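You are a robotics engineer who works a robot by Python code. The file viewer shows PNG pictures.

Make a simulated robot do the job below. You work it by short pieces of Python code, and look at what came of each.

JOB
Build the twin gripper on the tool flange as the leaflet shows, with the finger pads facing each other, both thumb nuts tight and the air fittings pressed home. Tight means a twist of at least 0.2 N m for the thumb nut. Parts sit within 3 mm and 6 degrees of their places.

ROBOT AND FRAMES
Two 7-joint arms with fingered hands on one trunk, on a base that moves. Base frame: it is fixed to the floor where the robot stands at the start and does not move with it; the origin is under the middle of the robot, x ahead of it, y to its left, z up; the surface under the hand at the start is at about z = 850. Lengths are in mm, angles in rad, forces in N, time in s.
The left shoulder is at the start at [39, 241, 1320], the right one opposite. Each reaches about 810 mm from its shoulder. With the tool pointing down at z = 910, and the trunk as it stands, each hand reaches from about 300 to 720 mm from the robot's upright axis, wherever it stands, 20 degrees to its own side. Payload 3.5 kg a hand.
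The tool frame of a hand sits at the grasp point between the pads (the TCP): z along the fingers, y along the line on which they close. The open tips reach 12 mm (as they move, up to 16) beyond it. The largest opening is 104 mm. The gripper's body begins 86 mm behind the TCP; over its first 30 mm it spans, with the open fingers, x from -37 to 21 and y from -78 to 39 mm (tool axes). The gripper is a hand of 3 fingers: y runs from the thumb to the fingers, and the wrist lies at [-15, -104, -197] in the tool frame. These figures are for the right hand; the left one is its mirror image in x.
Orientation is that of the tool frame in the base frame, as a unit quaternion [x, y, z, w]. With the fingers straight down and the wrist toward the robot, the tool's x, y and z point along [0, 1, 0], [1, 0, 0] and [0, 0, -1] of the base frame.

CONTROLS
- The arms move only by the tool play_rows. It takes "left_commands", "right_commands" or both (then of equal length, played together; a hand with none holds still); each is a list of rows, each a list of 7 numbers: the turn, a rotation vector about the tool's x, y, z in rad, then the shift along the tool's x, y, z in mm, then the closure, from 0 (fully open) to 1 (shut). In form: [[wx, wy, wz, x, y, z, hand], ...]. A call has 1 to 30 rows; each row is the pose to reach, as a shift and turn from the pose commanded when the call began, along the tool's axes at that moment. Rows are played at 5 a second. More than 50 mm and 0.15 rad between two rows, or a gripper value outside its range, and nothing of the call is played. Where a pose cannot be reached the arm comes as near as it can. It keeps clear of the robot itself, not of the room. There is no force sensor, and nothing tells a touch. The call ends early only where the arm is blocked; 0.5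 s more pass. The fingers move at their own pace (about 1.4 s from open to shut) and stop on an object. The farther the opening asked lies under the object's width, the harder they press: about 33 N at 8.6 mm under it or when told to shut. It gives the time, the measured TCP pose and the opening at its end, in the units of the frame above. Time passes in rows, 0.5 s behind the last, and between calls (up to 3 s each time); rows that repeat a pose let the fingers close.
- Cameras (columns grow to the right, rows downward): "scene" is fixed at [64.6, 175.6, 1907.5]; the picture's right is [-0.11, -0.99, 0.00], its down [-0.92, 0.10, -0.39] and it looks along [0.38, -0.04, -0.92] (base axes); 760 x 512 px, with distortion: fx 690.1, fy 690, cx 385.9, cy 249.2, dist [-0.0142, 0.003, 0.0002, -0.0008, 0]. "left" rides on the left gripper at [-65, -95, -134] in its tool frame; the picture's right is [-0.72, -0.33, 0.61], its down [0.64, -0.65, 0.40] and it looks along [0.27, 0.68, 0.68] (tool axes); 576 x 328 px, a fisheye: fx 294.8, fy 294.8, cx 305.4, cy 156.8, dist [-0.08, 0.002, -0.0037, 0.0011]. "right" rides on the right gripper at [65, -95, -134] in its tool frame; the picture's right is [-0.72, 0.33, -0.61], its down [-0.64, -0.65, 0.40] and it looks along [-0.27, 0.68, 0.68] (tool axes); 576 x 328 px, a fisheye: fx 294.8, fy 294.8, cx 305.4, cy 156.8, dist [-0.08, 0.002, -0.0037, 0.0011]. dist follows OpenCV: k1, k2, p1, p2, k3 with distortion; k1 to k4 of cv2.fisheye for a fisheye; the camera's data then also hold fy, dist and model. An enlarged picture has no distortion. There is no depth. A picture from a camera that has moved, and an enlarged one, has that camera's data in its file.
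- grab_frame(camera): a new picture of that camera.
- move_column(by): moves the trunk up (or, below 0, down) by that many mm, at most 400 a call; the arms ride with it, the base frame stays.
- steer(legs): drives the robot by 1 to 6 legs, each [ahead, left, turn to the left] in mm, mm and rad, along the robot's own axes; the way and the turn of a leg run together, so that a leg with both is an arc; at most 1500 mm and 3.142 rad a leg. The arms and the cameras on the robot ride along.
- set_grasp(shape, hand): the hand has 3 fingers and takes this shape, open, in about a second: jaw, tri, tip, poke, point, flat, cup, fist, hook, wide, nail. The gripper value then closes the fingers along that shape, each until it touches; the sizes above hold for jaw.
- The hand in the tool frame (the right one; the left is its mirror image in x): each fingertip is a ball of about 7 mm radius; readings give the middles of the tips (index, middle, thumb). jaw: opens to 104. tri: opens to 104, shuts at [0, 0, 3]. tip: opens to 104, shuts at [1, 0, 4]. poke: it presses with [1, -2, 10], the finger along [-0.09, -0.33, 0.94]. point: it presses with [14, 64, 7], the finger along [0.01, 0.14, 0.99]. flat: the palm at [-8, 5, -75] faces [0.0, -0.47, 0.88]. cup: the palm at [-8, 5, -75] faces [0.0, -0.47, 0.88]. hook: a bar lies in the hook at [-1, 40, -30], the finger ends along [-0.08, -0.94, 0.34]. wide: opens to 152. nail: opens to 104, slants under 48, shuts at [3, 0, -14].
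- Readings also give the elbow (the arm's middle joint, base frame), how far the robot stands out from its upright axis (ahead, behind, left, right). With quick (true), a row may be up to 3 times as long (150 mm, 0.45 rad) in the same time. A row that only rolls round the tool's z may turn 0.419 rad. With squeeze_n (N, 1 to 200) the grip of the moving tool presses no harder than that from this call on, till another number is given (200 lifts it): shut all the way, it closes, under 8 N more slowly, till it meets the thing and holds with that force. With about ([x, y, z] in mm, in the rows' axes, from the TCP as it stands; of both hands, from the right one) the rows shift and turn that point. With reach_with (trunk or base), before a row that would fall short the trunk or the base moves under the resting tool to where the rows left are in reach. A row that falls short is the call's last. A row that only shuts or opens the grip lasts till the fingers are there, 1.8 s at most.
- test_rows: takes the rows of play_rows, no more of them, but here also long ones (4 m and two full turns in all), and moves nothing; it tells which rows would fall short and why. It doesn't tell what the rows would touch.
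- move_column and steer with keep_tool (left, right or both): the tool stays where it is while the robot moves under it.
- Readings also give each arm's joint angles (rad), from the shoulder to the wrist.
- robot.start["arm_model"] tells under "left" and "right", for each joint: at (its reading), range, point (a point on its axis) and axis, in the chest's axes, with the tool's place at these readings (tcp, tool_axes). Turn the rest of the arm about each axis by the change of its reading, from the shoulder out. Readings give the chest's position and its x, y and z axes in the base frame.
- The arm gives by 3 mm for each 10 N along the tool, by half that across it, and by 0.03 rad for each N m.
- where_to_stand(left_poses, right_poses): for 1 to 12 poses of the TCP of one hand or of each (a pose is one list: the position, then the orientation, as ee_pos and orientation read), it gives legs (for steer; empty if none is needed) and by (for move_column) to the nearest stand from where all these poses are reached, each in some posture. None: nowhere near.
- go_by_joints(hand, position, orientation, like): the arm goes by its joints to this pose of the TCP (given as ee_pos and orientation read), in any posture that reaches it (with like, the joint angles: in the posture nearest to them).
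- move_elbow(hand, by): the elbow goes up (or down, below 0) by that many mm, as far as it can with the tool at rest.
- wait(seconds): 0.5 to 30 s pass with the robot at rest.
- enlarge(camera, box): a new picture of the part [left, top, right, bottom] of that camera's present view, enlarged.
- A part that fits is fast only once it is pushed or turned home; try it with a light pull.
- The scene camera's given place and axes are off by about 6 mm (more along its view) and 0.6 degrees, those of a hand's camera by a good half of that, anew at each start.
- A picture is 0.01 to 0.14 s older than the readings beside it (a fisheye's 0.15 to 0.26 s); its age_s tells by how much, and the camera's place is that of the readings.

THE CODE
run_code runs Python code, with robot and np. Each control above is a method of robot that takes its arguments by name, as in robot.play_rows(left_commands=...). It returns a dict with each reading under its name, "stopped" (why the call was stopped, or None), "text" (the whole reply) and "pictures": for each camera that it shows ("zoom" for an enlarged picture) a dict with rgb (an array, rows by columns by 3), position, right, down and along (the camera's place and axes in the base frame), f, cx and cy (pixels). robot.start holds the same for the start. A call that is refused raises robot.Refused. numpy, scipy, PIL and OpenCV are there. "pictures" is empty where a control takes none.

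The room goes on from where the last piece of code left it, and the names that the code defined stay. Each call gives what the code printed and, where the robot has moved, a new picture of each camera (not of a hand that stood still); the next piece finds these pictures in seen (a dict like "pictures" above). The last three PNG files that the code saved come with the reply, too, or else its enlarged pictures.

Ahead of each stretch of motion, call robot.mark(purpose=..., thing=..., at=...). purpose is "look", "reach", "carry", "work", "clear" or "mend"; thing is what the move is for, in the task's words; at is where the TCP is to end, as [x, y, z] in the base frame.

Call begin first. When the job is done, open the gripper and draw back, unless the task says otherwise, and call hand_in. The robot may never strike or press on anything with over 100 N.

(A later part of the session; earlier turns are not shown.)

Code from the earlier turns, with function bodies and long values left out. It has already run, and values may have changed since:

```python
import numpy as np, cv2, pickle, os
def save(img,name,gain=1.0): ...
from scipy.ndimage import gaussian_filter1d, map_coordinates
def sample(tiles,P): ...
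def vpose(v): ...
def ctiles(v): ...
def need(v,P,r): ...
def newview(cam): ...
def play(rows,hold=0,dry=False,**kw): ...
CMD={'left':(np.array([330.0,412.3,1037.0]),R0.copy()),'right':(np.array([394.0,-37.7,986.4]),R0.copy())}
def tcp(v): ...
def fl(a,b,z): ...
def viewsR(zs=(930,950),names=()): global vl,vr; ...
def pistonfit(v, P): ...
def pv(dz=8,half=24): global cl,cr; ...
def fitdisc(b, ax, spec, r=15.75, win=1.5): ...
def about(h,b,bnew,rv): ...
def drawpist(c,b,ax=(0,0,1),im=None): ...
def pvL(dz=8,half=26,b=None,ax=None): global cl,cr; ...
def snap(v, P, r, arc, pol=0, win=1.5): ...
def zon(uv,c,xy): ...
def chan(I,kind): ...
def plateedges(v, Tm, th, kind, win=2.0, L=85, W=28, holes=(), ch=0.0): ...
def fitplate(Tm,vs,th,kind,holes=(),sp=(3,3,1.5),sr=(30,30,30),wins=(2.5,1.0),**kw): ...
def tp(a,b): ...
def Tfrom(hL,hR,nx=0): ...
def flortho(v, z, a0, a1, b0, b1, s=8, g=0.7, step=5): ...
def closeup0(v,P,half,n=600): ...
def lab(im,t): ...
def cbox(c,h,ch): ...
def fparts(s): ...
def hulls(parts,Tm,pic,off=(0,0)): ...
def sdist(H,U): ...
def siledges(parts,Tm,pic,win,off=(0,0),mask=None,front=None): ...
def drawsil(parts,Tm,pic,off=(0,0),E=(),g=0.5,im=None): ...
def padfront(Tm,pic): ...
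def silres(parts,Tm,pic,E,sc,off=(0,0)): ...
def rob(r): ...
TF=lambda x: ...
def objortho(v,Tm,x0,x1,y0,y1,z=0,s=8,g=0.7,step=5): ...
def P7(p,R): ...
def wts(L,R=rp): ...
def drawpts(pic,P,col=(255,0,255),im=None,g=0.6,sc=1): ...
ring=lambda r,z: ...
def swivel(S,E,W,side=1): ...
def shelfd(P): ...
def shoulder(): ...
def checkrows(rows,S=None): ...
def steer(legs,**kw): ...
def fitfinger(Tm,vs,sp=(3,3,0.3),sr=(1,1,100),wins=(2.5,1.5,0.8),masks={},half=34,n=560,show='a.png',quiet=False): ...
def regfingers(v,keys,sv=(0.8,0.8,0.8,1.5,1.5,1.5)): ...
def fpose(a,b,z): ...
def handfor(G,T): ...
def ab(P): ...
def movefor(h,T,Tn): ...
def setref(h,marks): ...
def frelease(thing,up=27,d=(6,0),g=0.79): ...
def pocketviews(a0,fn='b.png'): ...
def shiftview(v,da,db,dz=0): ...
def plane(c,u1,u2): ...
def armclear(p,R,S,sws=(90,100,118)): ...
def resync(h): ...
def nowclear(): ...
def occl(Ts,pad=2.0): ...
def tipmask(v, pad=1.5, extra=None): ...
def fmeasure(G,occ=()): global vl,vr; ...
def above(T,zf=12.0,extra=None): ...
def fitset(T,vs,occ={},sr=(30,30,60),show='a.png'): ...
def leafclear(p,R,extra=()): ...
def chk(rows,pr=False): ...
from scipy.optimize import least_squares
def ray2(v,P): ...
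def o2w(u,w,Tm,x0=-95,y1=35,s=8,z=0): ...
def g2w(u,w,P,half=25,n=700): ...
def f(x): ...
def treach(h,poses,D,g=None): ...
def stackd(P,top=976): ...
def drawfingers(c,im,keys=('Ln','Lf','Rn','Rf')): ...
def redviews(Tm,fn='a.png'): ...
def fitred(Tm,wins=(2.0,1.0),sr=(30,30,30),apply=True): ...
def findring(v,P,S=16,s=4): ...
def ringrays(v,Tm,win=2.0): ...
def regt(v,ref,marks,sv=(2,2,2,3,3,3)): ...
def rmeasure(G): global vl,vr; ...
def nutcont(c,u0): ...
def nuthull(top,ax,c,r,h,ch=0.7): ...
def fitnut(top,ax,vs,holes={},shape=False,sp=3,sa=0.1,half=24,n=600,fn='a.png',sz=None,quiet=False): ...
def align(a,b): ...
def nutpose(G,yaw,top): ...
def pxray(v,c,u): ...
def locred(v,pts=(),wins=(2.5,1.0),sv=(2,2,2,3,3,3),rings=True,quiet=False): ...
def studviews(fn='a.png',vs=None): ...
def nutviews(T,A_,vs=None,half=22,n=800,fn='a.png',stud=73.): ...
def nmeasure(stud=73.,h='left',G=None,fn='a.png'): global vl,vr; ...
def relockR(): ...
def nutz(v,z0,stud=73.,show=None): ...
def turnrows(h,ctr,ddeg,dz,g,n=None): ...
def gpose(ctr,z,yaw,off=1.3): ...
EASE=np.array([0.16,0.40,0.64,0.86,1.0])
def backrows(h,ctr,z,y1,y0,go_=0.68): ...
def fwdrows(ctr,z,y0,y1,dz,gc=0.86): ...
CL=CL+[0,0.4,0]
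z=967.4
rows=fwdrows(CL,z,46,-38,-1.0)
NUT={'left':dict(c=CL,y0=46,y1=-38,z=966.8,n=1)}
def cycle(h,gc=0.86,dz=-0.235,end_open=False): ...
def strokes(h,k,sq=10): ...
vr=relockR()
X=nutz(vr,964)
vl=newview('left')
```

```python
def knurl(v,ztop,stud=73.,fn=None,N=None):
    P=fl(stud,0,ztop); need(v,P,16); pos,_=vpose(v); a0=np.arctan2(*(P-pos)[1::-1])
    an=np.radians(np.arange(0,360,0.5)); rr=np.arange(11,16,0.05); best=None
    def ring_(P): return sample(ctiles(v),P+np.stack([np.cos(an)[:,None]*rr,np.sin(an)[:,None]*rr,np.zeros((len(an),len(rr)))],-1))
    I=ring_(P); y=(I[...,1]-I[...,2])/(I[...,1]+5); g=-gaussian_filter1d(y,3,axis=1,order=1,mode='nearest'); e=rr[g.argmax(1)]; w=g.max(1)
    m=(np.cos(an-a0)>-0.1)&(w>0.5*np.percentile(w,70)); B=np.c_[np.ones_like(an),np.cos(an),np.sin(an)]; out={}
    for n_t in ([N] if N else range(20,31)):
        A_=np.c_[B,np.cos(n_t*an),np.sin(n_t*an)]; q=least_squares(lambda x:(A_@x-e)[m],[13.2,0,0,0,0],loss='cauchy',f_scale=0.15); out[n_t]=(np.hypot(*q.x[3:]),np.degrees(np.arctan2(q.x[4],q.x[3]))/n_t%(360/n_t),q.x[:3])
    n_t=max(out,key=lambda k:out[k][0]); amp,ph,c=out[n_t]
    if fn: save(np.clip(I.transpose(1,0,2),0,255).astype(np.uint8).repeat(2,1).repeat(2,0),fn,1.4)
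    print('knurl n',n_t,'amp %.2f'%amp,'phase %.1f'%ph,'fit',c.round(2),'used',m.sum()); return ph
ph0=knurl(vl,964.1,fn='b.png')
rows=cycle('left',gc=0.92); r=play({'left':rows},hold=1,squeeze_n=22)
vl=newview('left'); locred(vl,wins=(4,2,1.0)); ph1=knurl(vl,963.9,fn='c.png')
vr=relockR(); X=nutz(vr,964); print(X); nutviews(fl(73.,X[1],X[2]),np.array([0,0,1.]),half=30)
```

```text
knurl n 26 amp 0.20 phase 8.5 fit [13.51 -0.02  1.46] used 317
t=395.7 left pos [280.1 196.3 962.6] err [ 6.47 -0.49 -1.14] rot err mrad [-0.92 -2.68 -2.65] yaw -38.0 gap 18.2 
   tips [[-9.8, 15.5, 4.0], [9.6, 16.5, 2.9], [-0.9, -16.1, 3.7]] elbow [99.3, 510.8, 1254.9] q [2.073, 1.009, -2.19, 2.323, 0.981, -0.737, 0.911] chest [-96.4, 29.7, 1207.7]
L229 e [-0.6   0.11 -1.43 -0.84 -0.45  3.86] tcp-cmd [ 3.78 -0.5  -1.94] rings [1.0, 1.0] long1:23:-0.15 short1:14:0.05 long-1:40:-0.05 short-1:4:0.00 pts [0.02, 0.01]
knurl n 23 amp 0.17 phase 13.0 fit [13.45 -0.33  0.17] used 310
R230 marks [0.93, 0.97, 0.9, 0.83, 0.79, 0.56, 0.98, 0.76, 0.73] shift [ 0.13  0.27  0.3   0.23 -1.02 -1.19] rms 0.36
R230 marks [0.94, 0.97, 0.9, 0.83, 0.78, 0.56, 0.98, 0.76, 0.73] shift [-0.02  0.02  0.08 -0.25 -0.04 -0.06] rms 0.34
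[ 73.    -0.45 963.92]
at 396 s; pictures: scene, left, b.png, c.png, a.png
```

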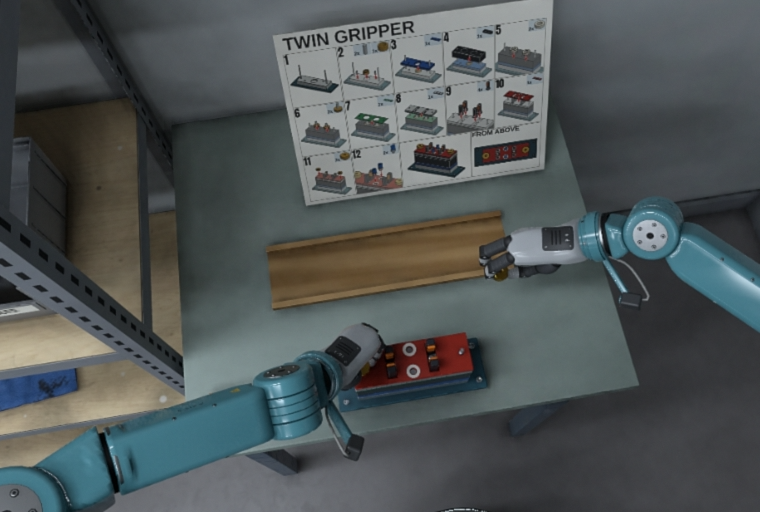

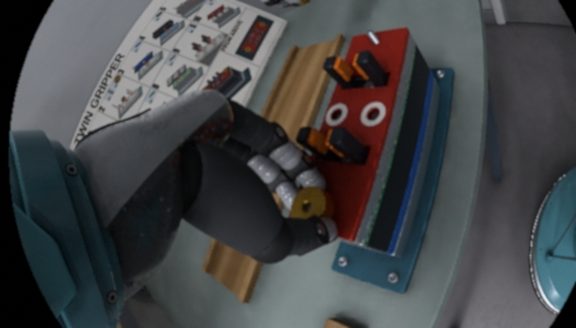

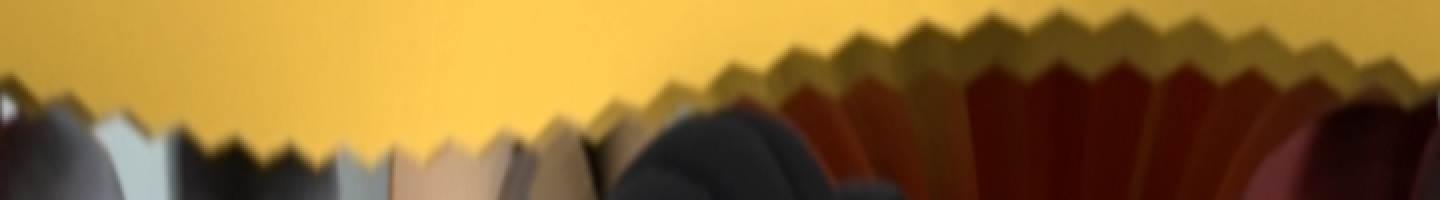

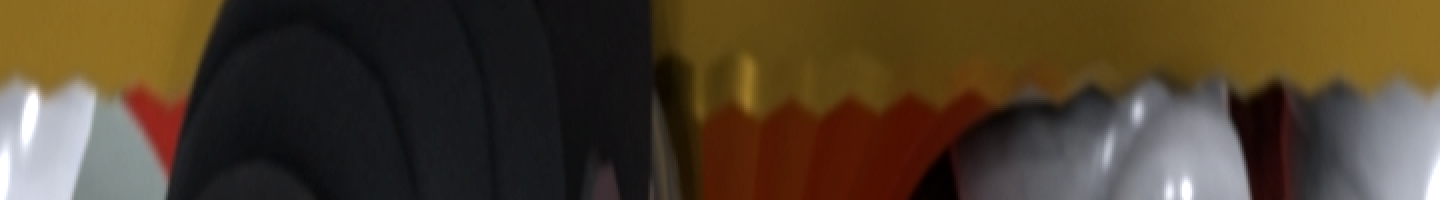

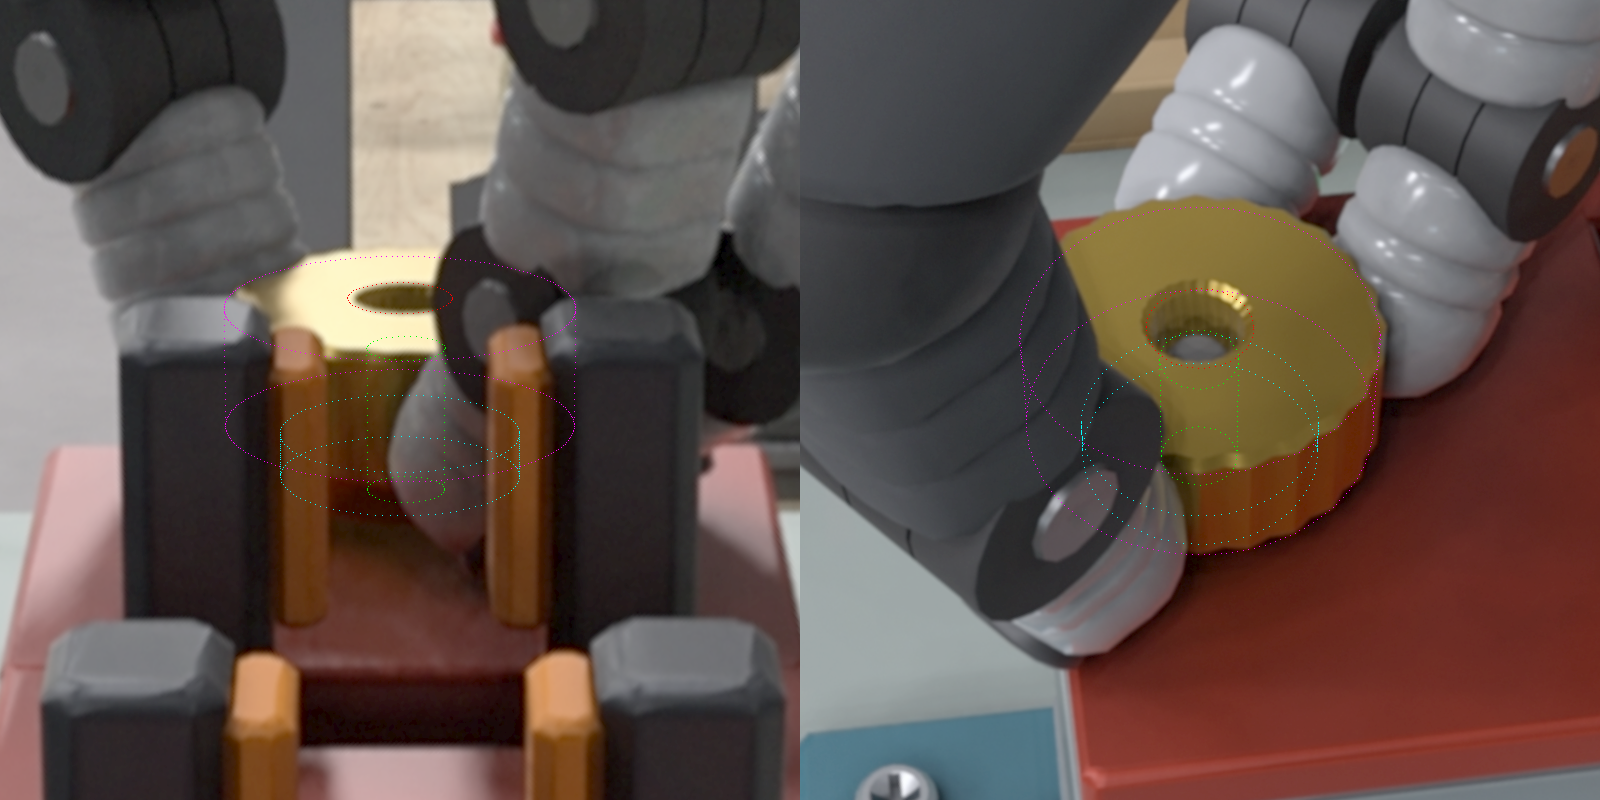

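```python
def knurl(v,ztop,stud=73.,fn=None):
    P=fl(stud,0,ztop-0.3); need(v,P,16); pos,_=vpose(v); a0=np.arctan2(*(P-pos)[1::-1])
    an=np.radians(np.arange(0,360,0.5)); rr=np.arange(11,16,0.05)
    for it in range(3):
        I=sample(ctiles(v),P+np.stack([np.cos(an)[:,None]*rr,np.sin(an)[:,None]*rr,np.zeros((len(an),len(rr)))],-1))
        y=(I[...,1]-I[...,2])/(I[...,1]+5); g=-gaussian_filter1d(y,3,axis=1,order=1,mode='nearest'); e=rr[g.argmax(1)]; w=g.max(1)
        m=(np.cos(an-a0)>-0.1)&(w>0.5*np.percentile(w,70)); A_=np.c_[np.ones_like(an),np.cos(an),np.sin(an),np.cos(24*an),np.sin(24*an)]
        q=least_squares(lambda x:np.r_[(A_@x-e)[m],(x[0]-13.5)*3],[13.5,0,0,0,0],loss='cauchy',f_scale=0.2); P=P+[q.x[1],q.x[2],0]
    ph=np.degrees(np.arctan2(q.x[4],q.x[3]))/24%15; p,R=tcp(v); yw=np.degrees(np.arctan2(R[1,1],R[0,1]))
    if fn: save(np.clip(I.transpose(1,0,2),0,255).astype(np.uint8).repeat(2,1).repeat(2,0),fn,1.4)
    print('knurl amp %.2f phase %.1f hand yaw %.2f rel %.1f'%(np.hypot(*q.x[3:]),ph,yw,(ph-yw)%15),'used',m.sum()); return ph
knurl(vl,963.9)
def ncheck(h='left',z=963.5,stud=73.):
    global vl,vr
    if h=='left': vl=v=newview('left'); locred(vl,wins=(4,2,1.0)); vr=w=relockR()
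    else: vr=v=newview('right'); locred(vr,wins=(4,2,1.0)); vl=w=relockL()
    X=nutz(w,z,stud); print('nut top',X); knurl(v,X[2],stud); nutviews(fl(stud,X[1],X[2]),np.array([0,0,1.]),half=30,stud=stud); return X
rows=cycle('left',gc=0.92,dz=-0.15)+cycle('left',gc=0.92,dz=-0.15); r=play({'left':rows},hold=1,squeeze_n=22)
X=ncheck()
```

```text
knurl amp 0.19 phase 11.6 hand yaw -37.85 rel 4.5 used 308
t=404.3 left pos [279.3 196.2 960.3] err [ 5.67 -0.59 -3.14] rot err mrad [ 2.63 -5.39 -0.85] yaw -38.0 gap 18.7 
   tips [[-10.4, 15.9, 4.5], [9.6, 16.5, 2.9], [0.0, -16.9, 1.7]] elbow [99.2, 512.6, 1255.4] q [2.082, 1.005, -2.196, 2.327, 0.977, -0.738, 0.918] chest [-95.4, 30.4, 1205.3]
L231 e [-1.67  0.81 -0.48  0.33 -0.32  0.56] tcp-cmd [ 4.2  -0.79 -2.32] rings [0.98, 0.99] long1:23:-0.10 short1:14:0.03 long-1:40:-0.05 short-1:4:0.00 pts [0.04, 0.01]
R232 marks [0.93, 0.97, 0.9, 0.85, 0.8, 0.56, 0.99, 0.77, 0.72] shift [-0.02 -0.23  0.34  0.77 -0.72  0.45] rms 0.23
R232 marks [0.93, 0.97, 0.9, 0.85, 0.8, 0.55, 0.99, 0.77, 0.72] shift [-0.01 -0.03 -0.    0.06 -0.   -0.04] rms 0.24
nut top [ 73.    -0.5  963.58]
knurl amp 0.16 phase 14.5 hand yaw -37.98 rel 7.5 used 323
at 404 s; pictures: scene, a.png
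```

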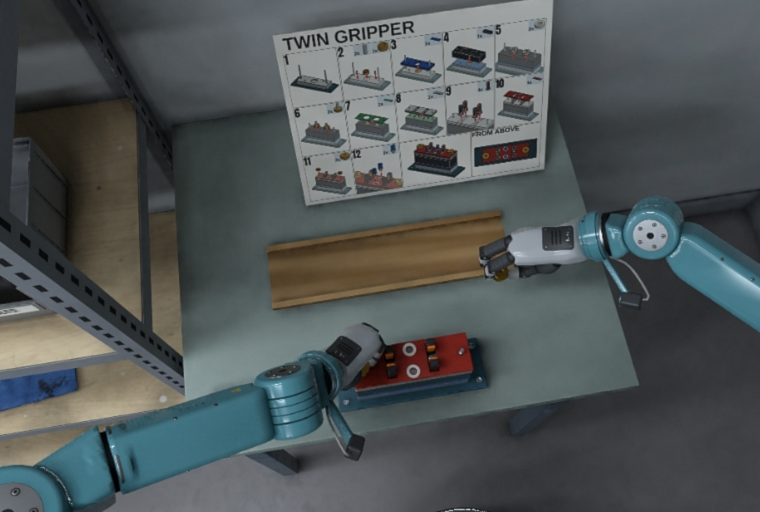

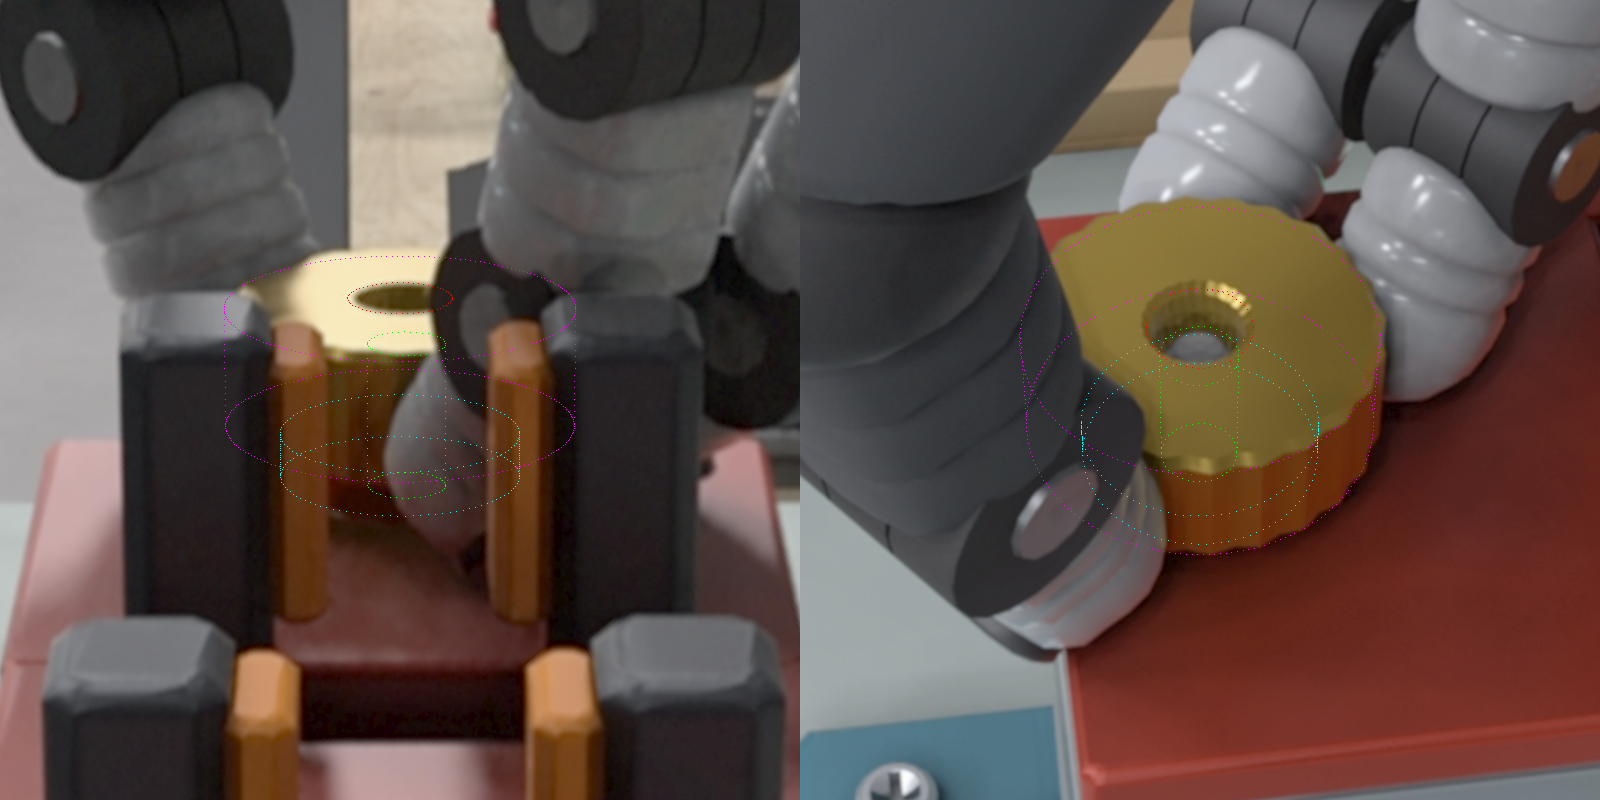

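```python
NUT['left']['z']+=0.8
def mstroke(h,stud,sq=25,gc=0.95,z=963.4,dz=0):
    global vl,vr
    rows=cycle(h,gc=gc,dz=dz); play({h:rows[:-5]},squeeze_n=sq)
    v=newview(h); locred(v,wins=(4,2,1.0),quiet=True); a=knurl(v,z,stud)
    play({h:rows[-5:]},hold=1); return ncheck(h,z,stud)
X=mstroke('left',73.)
```

```text
t=408.2 left pos [277.6 193.2 962.1] err [ 3.85 -1.86 -2.14] rot err mrad [ 4.07 -5.96  0.99] yaw 46.0 gap 17.2 
   tips [[-8.3, 15.1, 4.4], [9.6, 16.5, 2.9], [0.0, -16.9, 1.7]] elbow [197.9, 392.7, 1241.9] q [1.85, 0.52, -1.92, 2.222, 1.126, -1.801, 2.508] chest [-97.6, 29.7, 1211.9]
knurl amp 0.15 phase 0.0 hand yaw 46.16 rel 13.9 used 319
t=409.9 left pos [278.3 195.7 962.9] err [ 4.67 -1.09 -1.34] rot err mrad [-1.84 -5.35  0.95] yaw -38.0 gap 16.2 
   tips [[-8.9, 16.1, 4.5], [9.5, 14.8, 4.0], [-1.5, -15.5, 3.0]] elbow [96.1, 513.2, 1252.9] q [2.056, 1.012, -2.183, 2.321, 0.967, -0.737, 0.915] chest [-97.0, 31.0, 1210.9]
L234 e [-0.25 -0.17 -0.78  0.37 -0.23  0.91] tcp-cmd [ 4.24 -0.64 -2.03] rings [0.98, 0.99] long1:25:-0.10 short1:14:0.00 long-1:40:-0.05 short-1:4:0.00 pts [0.03, 0.01]
R235 marks [0.93, 0.97, 0.91, 0.82, 0.76, 0.67, 0.98, 0.75, 0.71] shift [ 0.29 -0.47 -0.37 -0.75  1.58 -0.95] rms 0.58
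R235 marks [0.93, 0.97, 0.91, 0.82, 0.76, 0.67, 0.98, 0.75, 0.71] shift [ 0.06 -0.02 -0.07  0.22  0.27  0.11] rms 0.57
nut top [ 73.    -0.35 963.27]
knurl amp 0.17 phase 10.7 hand yaw -37.96 rel 3.6 used 297
at 410 s; pictures: scene, a.png
```

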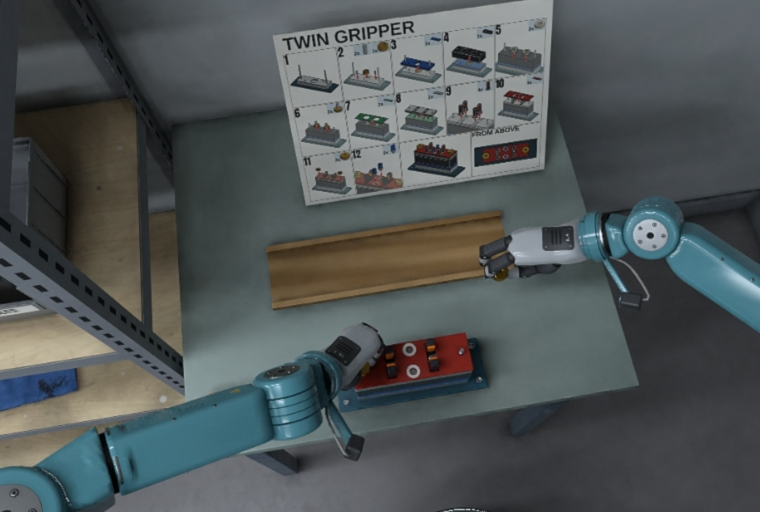

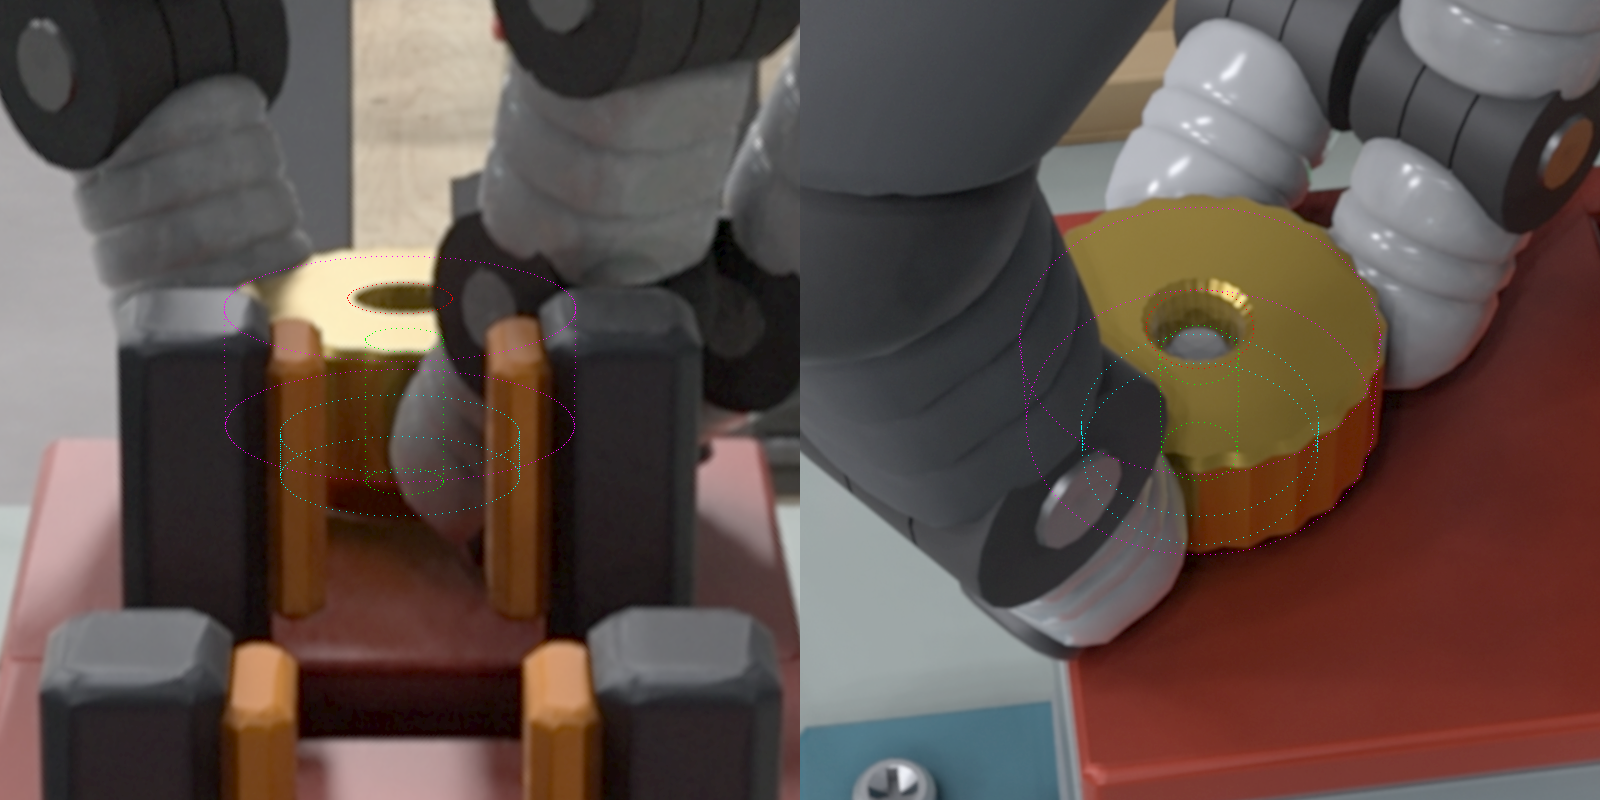

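```python
X=mstroke('left',73.,z=963.2)
```

```text
t=413.6 left pos [278.3 192.8 961.6] err [ 4.55 -2.26 -2.64] rot err mrad [-0.39 -6.31 -2.72] yaw 46.0 gap 21.7 
   tips [[-9.1, 16.8, 2.7], [9.4, 15.9, 3.2], [-1.2, -16.1, 1.7]] elbow [195.0, 397.3, 1240.5] q [1.874, 0.524, -1.918, 2.236, 1.145, -1.799, 2.508] chest [-94.9, 31.0, 1205.8]
knurl amp 0.14 phase 9.8 hand yaw 45.91 rel 8.8 used 331
t=415.3 left pos [278.3 196.2 962.4] err [ 4.67 -0.59 -1.84] rot err mrad [-0.92 -2.67  3.62] yaw -38.0 gap 21.0 
   tips [[-7.8, 16.3, 2.5], [9.4, 15.9, 3.2], [-1.7, -15.8, 2.2]] elbow [96.8, 513.5, 1248.8] q [2.044, 1.019, -2.154, 2.325, 0.983, -0.757, 0.902] chest [-95.9, 30.3, 1208.7]
L237 e [ 0.69 -1.19  0.8   0.52 -1.87  0.12] tcp-cmd [ 4.23 -0.63 -1.97] rings [0.99, 1.0] long1:25:-0.10 short1:14:0.05 long-1:40:-0.05 short-1:4:0.05 pts [0.02, 0.01]
R238 marks [0.93, 0.97, 0.9, 0.82, 0.8, 0.59, 0.98, 0.76, 0.76] shift [-0.06  0.35  0.1   0.32  0.44  0.25] rms 0.51
R238 marks [0.93, 0.97, 0.9, 0.82, 0.8, 0.59, 0.98, 0.76, 0.76] shift [ 0.    0.03  0.03 -0.13  0.    0.01] rms 0.54
nut top [ 73.    -0.35 963.23]
knurl amp 0.17 phase 2.9 hand yaw -37.81 rel 10.7 used 309
at 415 s; pictures: scene, left, a.png
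```

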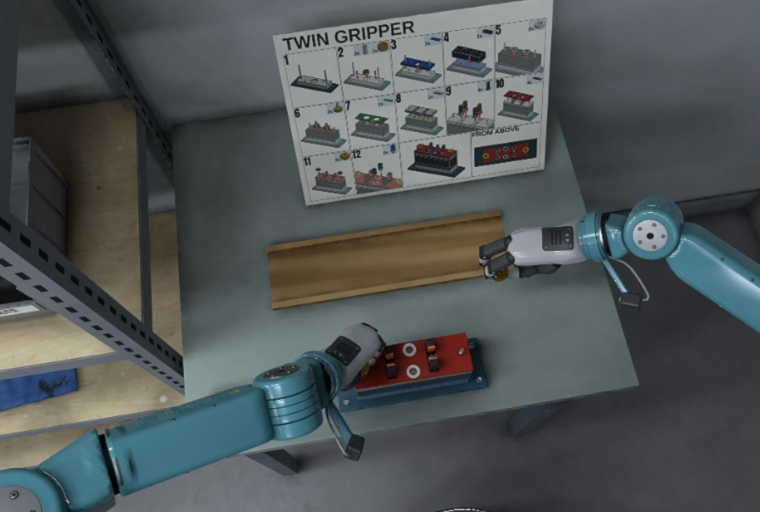

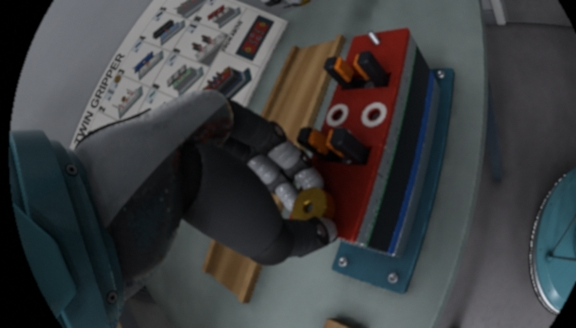

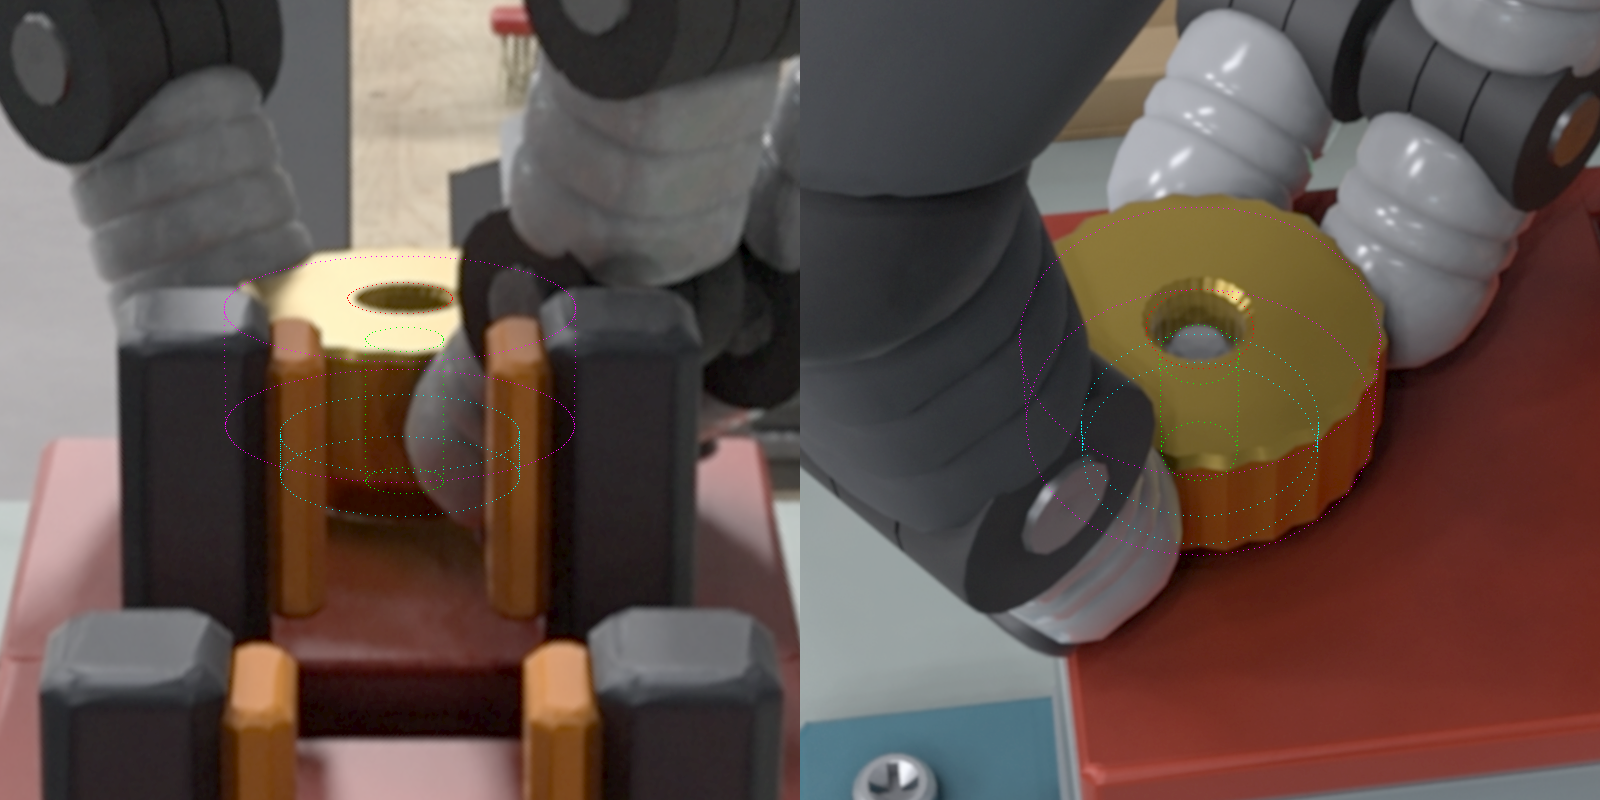

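```python
X=mstroke('left',73.,z=963.1,sq=30)
```

```text
t=419.1 left pos [277.4 194.2 962.9] err [ 3.65 -0.86 -1.34] rot err mrad [-0.75 -1.86 -3.47] yaw 46.0 gap 16.5 
   tips [[-9.9, 16.2, 4.3], [9.4, 14.9, 2.9], [1.0, -16.3, 2.9]] elbow [196.6, 397.3, 1243.3] q [1.857, 0.525, -1.923, 2.229, 1.133, -1.794, 2.505] chest [-97.4, 30.2, 1211.3]
knurl amp 0.12 phase 2.9 hand yaw 45.86 rel 2.0 used 325
t=420.6 left pos [280.8 196.5 964. ] err [ 7.17 -0.29 -0.24] rot err mrad [-0.04 -4.47  5.42] yaw -38.0 gap 16.3 
   tips [[-9.6, 17.0, 4.5], [8.7, 12.1, 2.9], [-6.1, -16.2, 2.8]] elbow [99.9, 512.9, 1250.4] q [2.061, 1.016, -2.166, 2.323, 0.991, -0.752, 0.899] chest [-96.1, 30.5, 1207.0]
L240 e [-0.06 -1.95  0.13 -0.15 -1.96  7.38] tcp-cmd [ 6.33  0.72 -1.17] rings [1.0, 1.0] long1:24:-0.25 short1:14:0.05 long-1:40:-0.05 short-1:4:0.05 pts [0.03, 0.05]
R241 marks [0.93, 0.97, 0.9, 0.83, 0.82, 0.58, 0.97, 0.77, 0.77] shift [ 0.14  0.38 -0.1  -0.19  0.22 -0.13] rms 0.67
R241 marks [0.93, 0.96, 0.9, 0.83, 0.82, 0.58, 0.98, 0.77, 0.77] shift [ 0.    0.03  0.01 -0.08 -0.06  0.04] rms 0.67
nut top [ 73.    -0.15 963.18]
knurl amp 0.06 phase 13.4 hand yaw -37.39 rel 5.8 used 273
at 421 s; pictures: scene, left, a.png
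```

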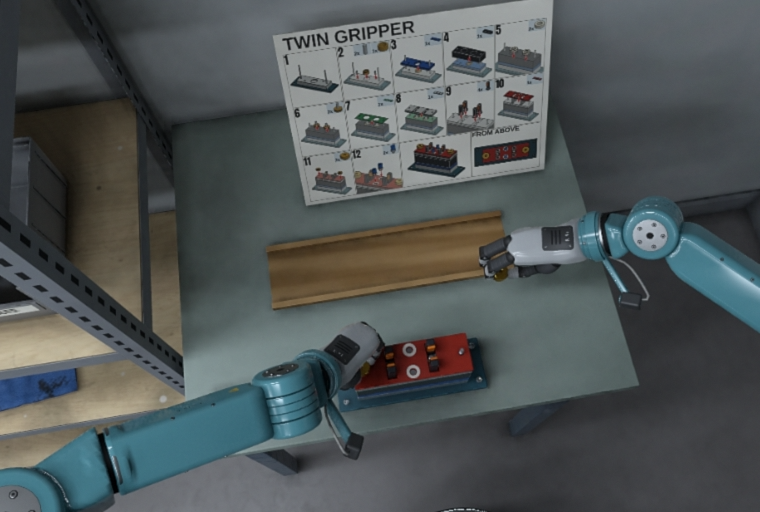

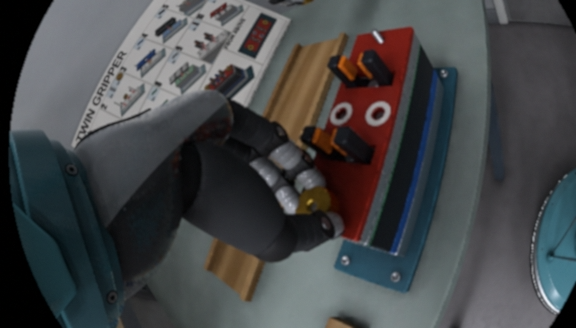

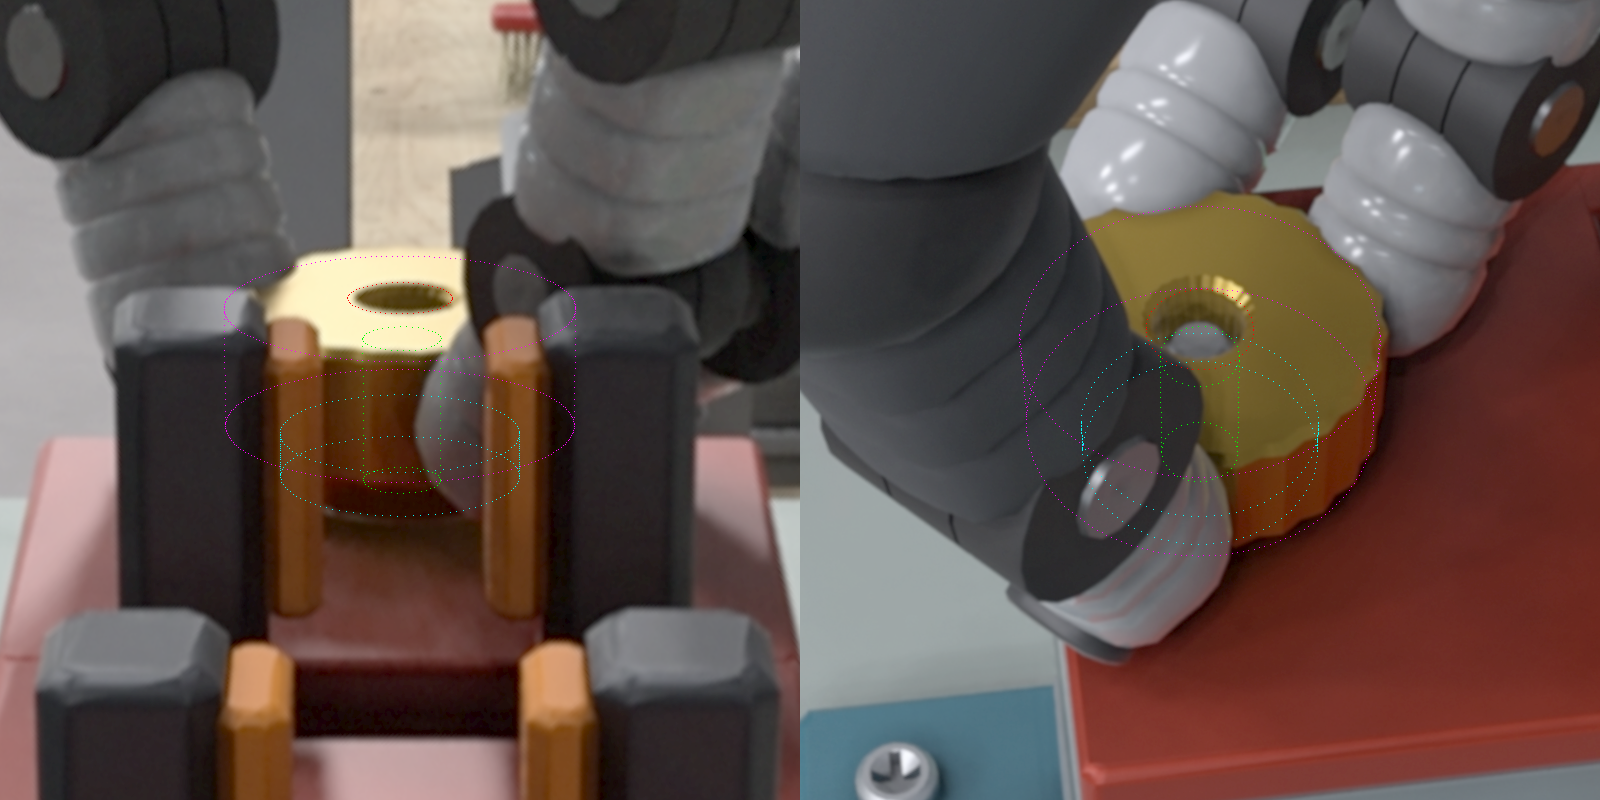

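```python
c=NUT['left']['c']; z=963.6
p0,Rc=CMD['left']
rows=[(p0,Rc,0.68)]+[gpose(c,z,y)+(0.68,) for y in (-26,-6,7)]+[gpose(c,z,7)+(1.0,)]
play({'left':rows},squeeze_n=40)
v=newview('left'); locred(v,wins=(4,2,1.0)); a=knurl(v,963.1,73.)
play({'left':[gpose(c,z,y)+(1.0,) for y in (1,-6,-13)]},hold=1)
v=newview('left'); locred(v,wins=(4,2,1.0)); a=knurl(v,963.1,73.,fn='b.png')
nutviews(fl(73.,0,963.1),np.array([0,0,1.]),vs=(relockR(),v),half=30)
```

```text
t=423.8 left pos [277.9 194.5 961.2] err [ 4.54 -1.33 -2.4 ] rot err mrad [ 1.67 -4.15 -6.16] yaw 7.0 gap 19.4 
   tips [[-10.2, 14.6, 3.3], [9.2, 15.3, 3.1], [-0.7, -17.6, 3.1]] elbow [152.6, 466.4, 1243.5] q [1.871, 0.784, -1.993, 2.396, 0.791, -1.431, 1.871] chest [-97.9, 28.9, 1215.5]
L242 e [ 0.31 -1.52  0.77 -0.79 -2.48  0.46] tcp-cmd [ 4.94 -0.88 -1.6 ] rings [1.0, 1.0] long1:28:-0.15 short1:16:0.10 long-1:40:-0.10 short-1:3:0.35 pts [0.04, 0.03]
knurl amp 0.17 phase 5.7 hand yaw 6.73 rel 13.9 used 329
t=425.0 left pos [278.7 196.7 961.9] err [ 5.31  0.41 -1.7 ] rot err mrad [ 2.17 -5.94  3.08] yaw -13.0 gap 15.7 
   tips [[-7.6, 15.2, 4.5], [11.3, 13.0, 2.8], [-6.2, -15.8, 2.3]] elbow [123.8, 494.4, 1239.6] q [1.899, 0.923, -2.028, 2.398, 0.757, -1.148, 1.489] chest [-97.7, 29.1, 1215.5]
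L243 e [ 0.1  -0.21 -0.01  0.53 -0.81  0.76] tcp-cmd [ 5.43 -0.12 -1.46] rings [0.98, 1.0] long1:29:-0.10 short1:15:0.00 long-1:40:-0.10 short-1:4:0.03 pts [0.03, 0.05]
knurl amp 0.10 phase 5.5 hand yaw -12.77 rel 3.3 used 274
R244 marks [0.93, 0.97, 0.9, 0.8, 0.81, 0.59, 0.98, 0.75, 0.75] shift [ 0.15 -0.26  0.09  0.63 -0.09 -0.48] rms 0.65
R244 marks [0.93, 0.96, 0.9, 0.8, 0.81, 0.6, 0.98, 0.75, 0.75] shift [-0.01 -0.03  0.    0.05 -0.   -0.02] rms 0.66
at 425 s; pictures: scene, left, b.png, a.png
```

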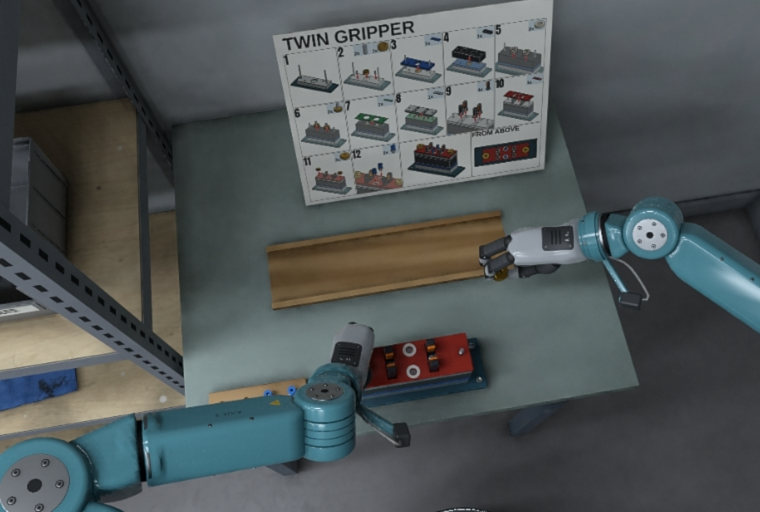

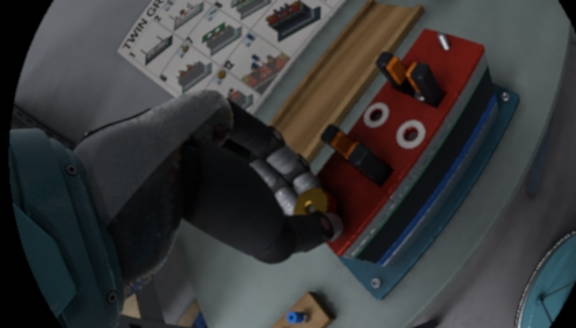

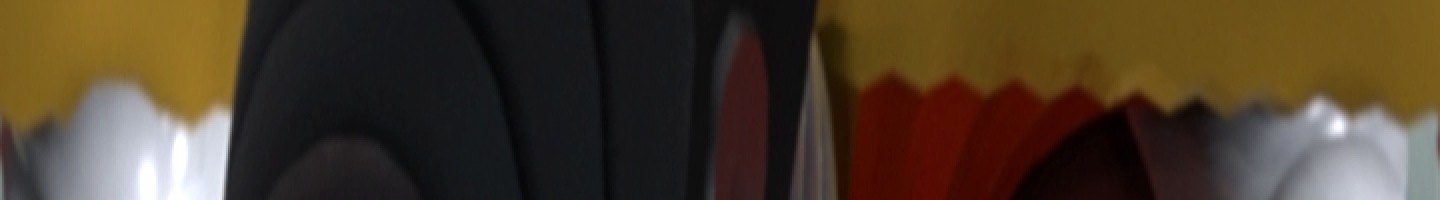

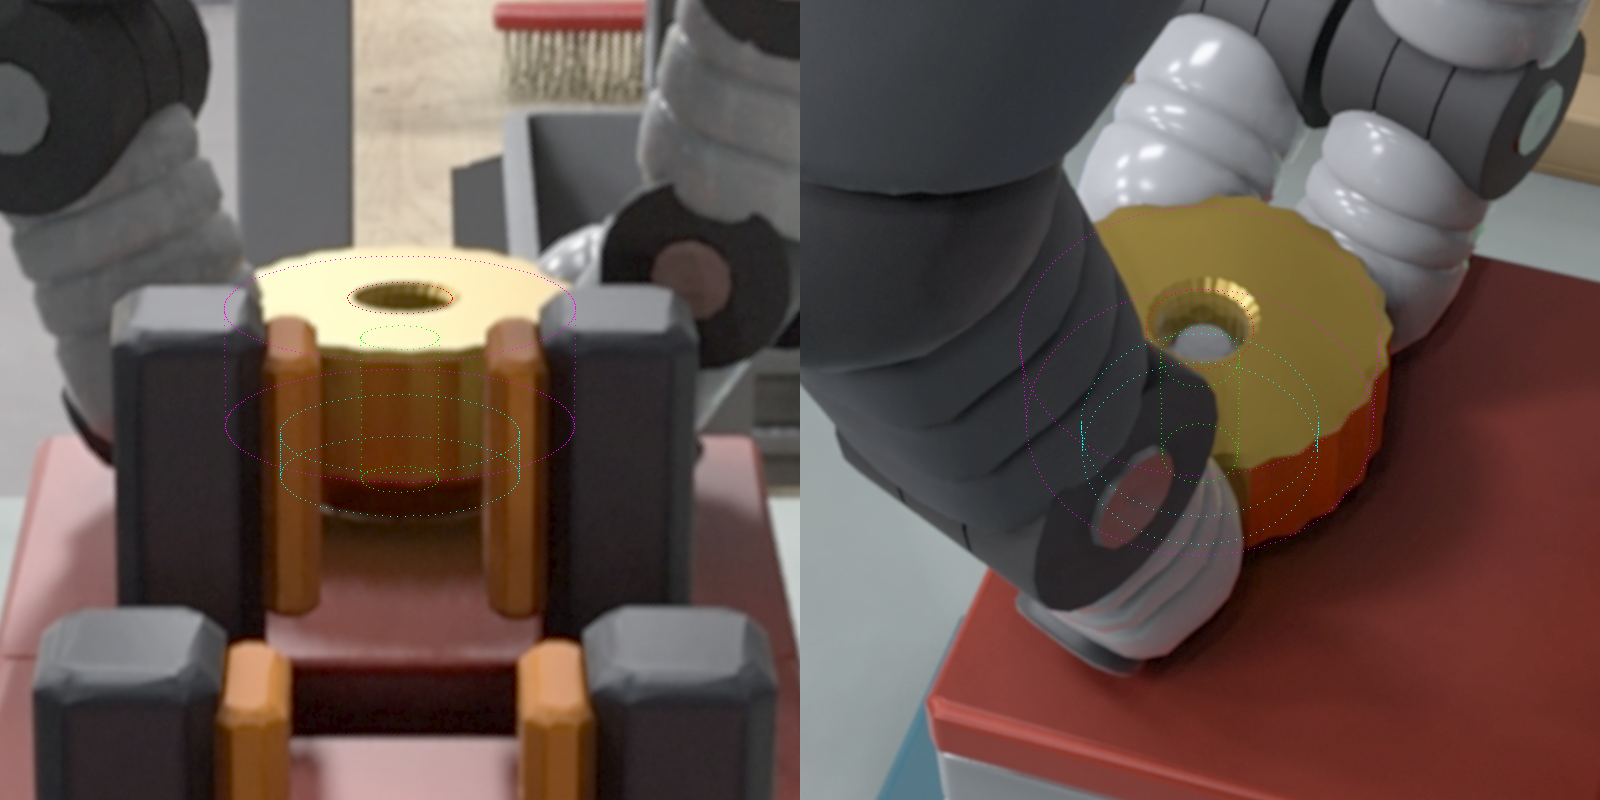

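```python
play({'left':[gpose(c,z,y)+(1.0,) for y in (-17,-21,-25)]},hold=1)
v=newview('left'); locred(v,wins=(4,2,1.0)); a=knurl(v,963.1,73.,fn='b.png')
nutviews(fl(73.,0,963.1),np.array([0,0,1.]),vs=(relockR(),v),half=30)
```

```text
t=426.0 left pos [278.9 195.  961.9] err [ 5.43 -1.54 -1.7 ] rot err mrad [ 0.46 -4.45  6.05] yaw -25.0 gap 14.7 
   tips [[-9.4, 15.5, 4.3], [11.3, 13.0, 2.8], [-4.3, -16.0, 2.0]] elbow [107.9, 505.2, 1246.5] q [1.939, 0.981, -2.075, 2.37, 0.806, -0.956, 1.243] chest [-98.0, 28.9, 1215.5]
L245 e [ 0.21 -1.64 -0.2  -1.31 -0.69 12.73] tcp-cmd [ 4.73 -1.37 -1.44] rings [0.94, 1.0] long1:28:-0.10 short1:14:0.00 long-1:40:0.00 short-1:5:0.10 pts [0.06, 0.04]
knurl amp 0.14 phase 14.1 hand yaw -23.86 rel 8.0 used 276
R246 marks [0.92, 0.97, 0.9, 0.83, 0.82, 0.6, 0.98, 0.76, 0.77] shift [-0.06 -0.25  0.15 -0.03  0.36  0.58] rms 0.67
R246 marks [0.92, 0.96, 0.9, 0.83, 0.82, 0.6, 0.98, 0.76, 0.77] shift [-0.01 -0.02  0.    0.04 -0.05 -0.02] rms 0.67
at 426 s; pictures: scene, left, b.png, a.png
```

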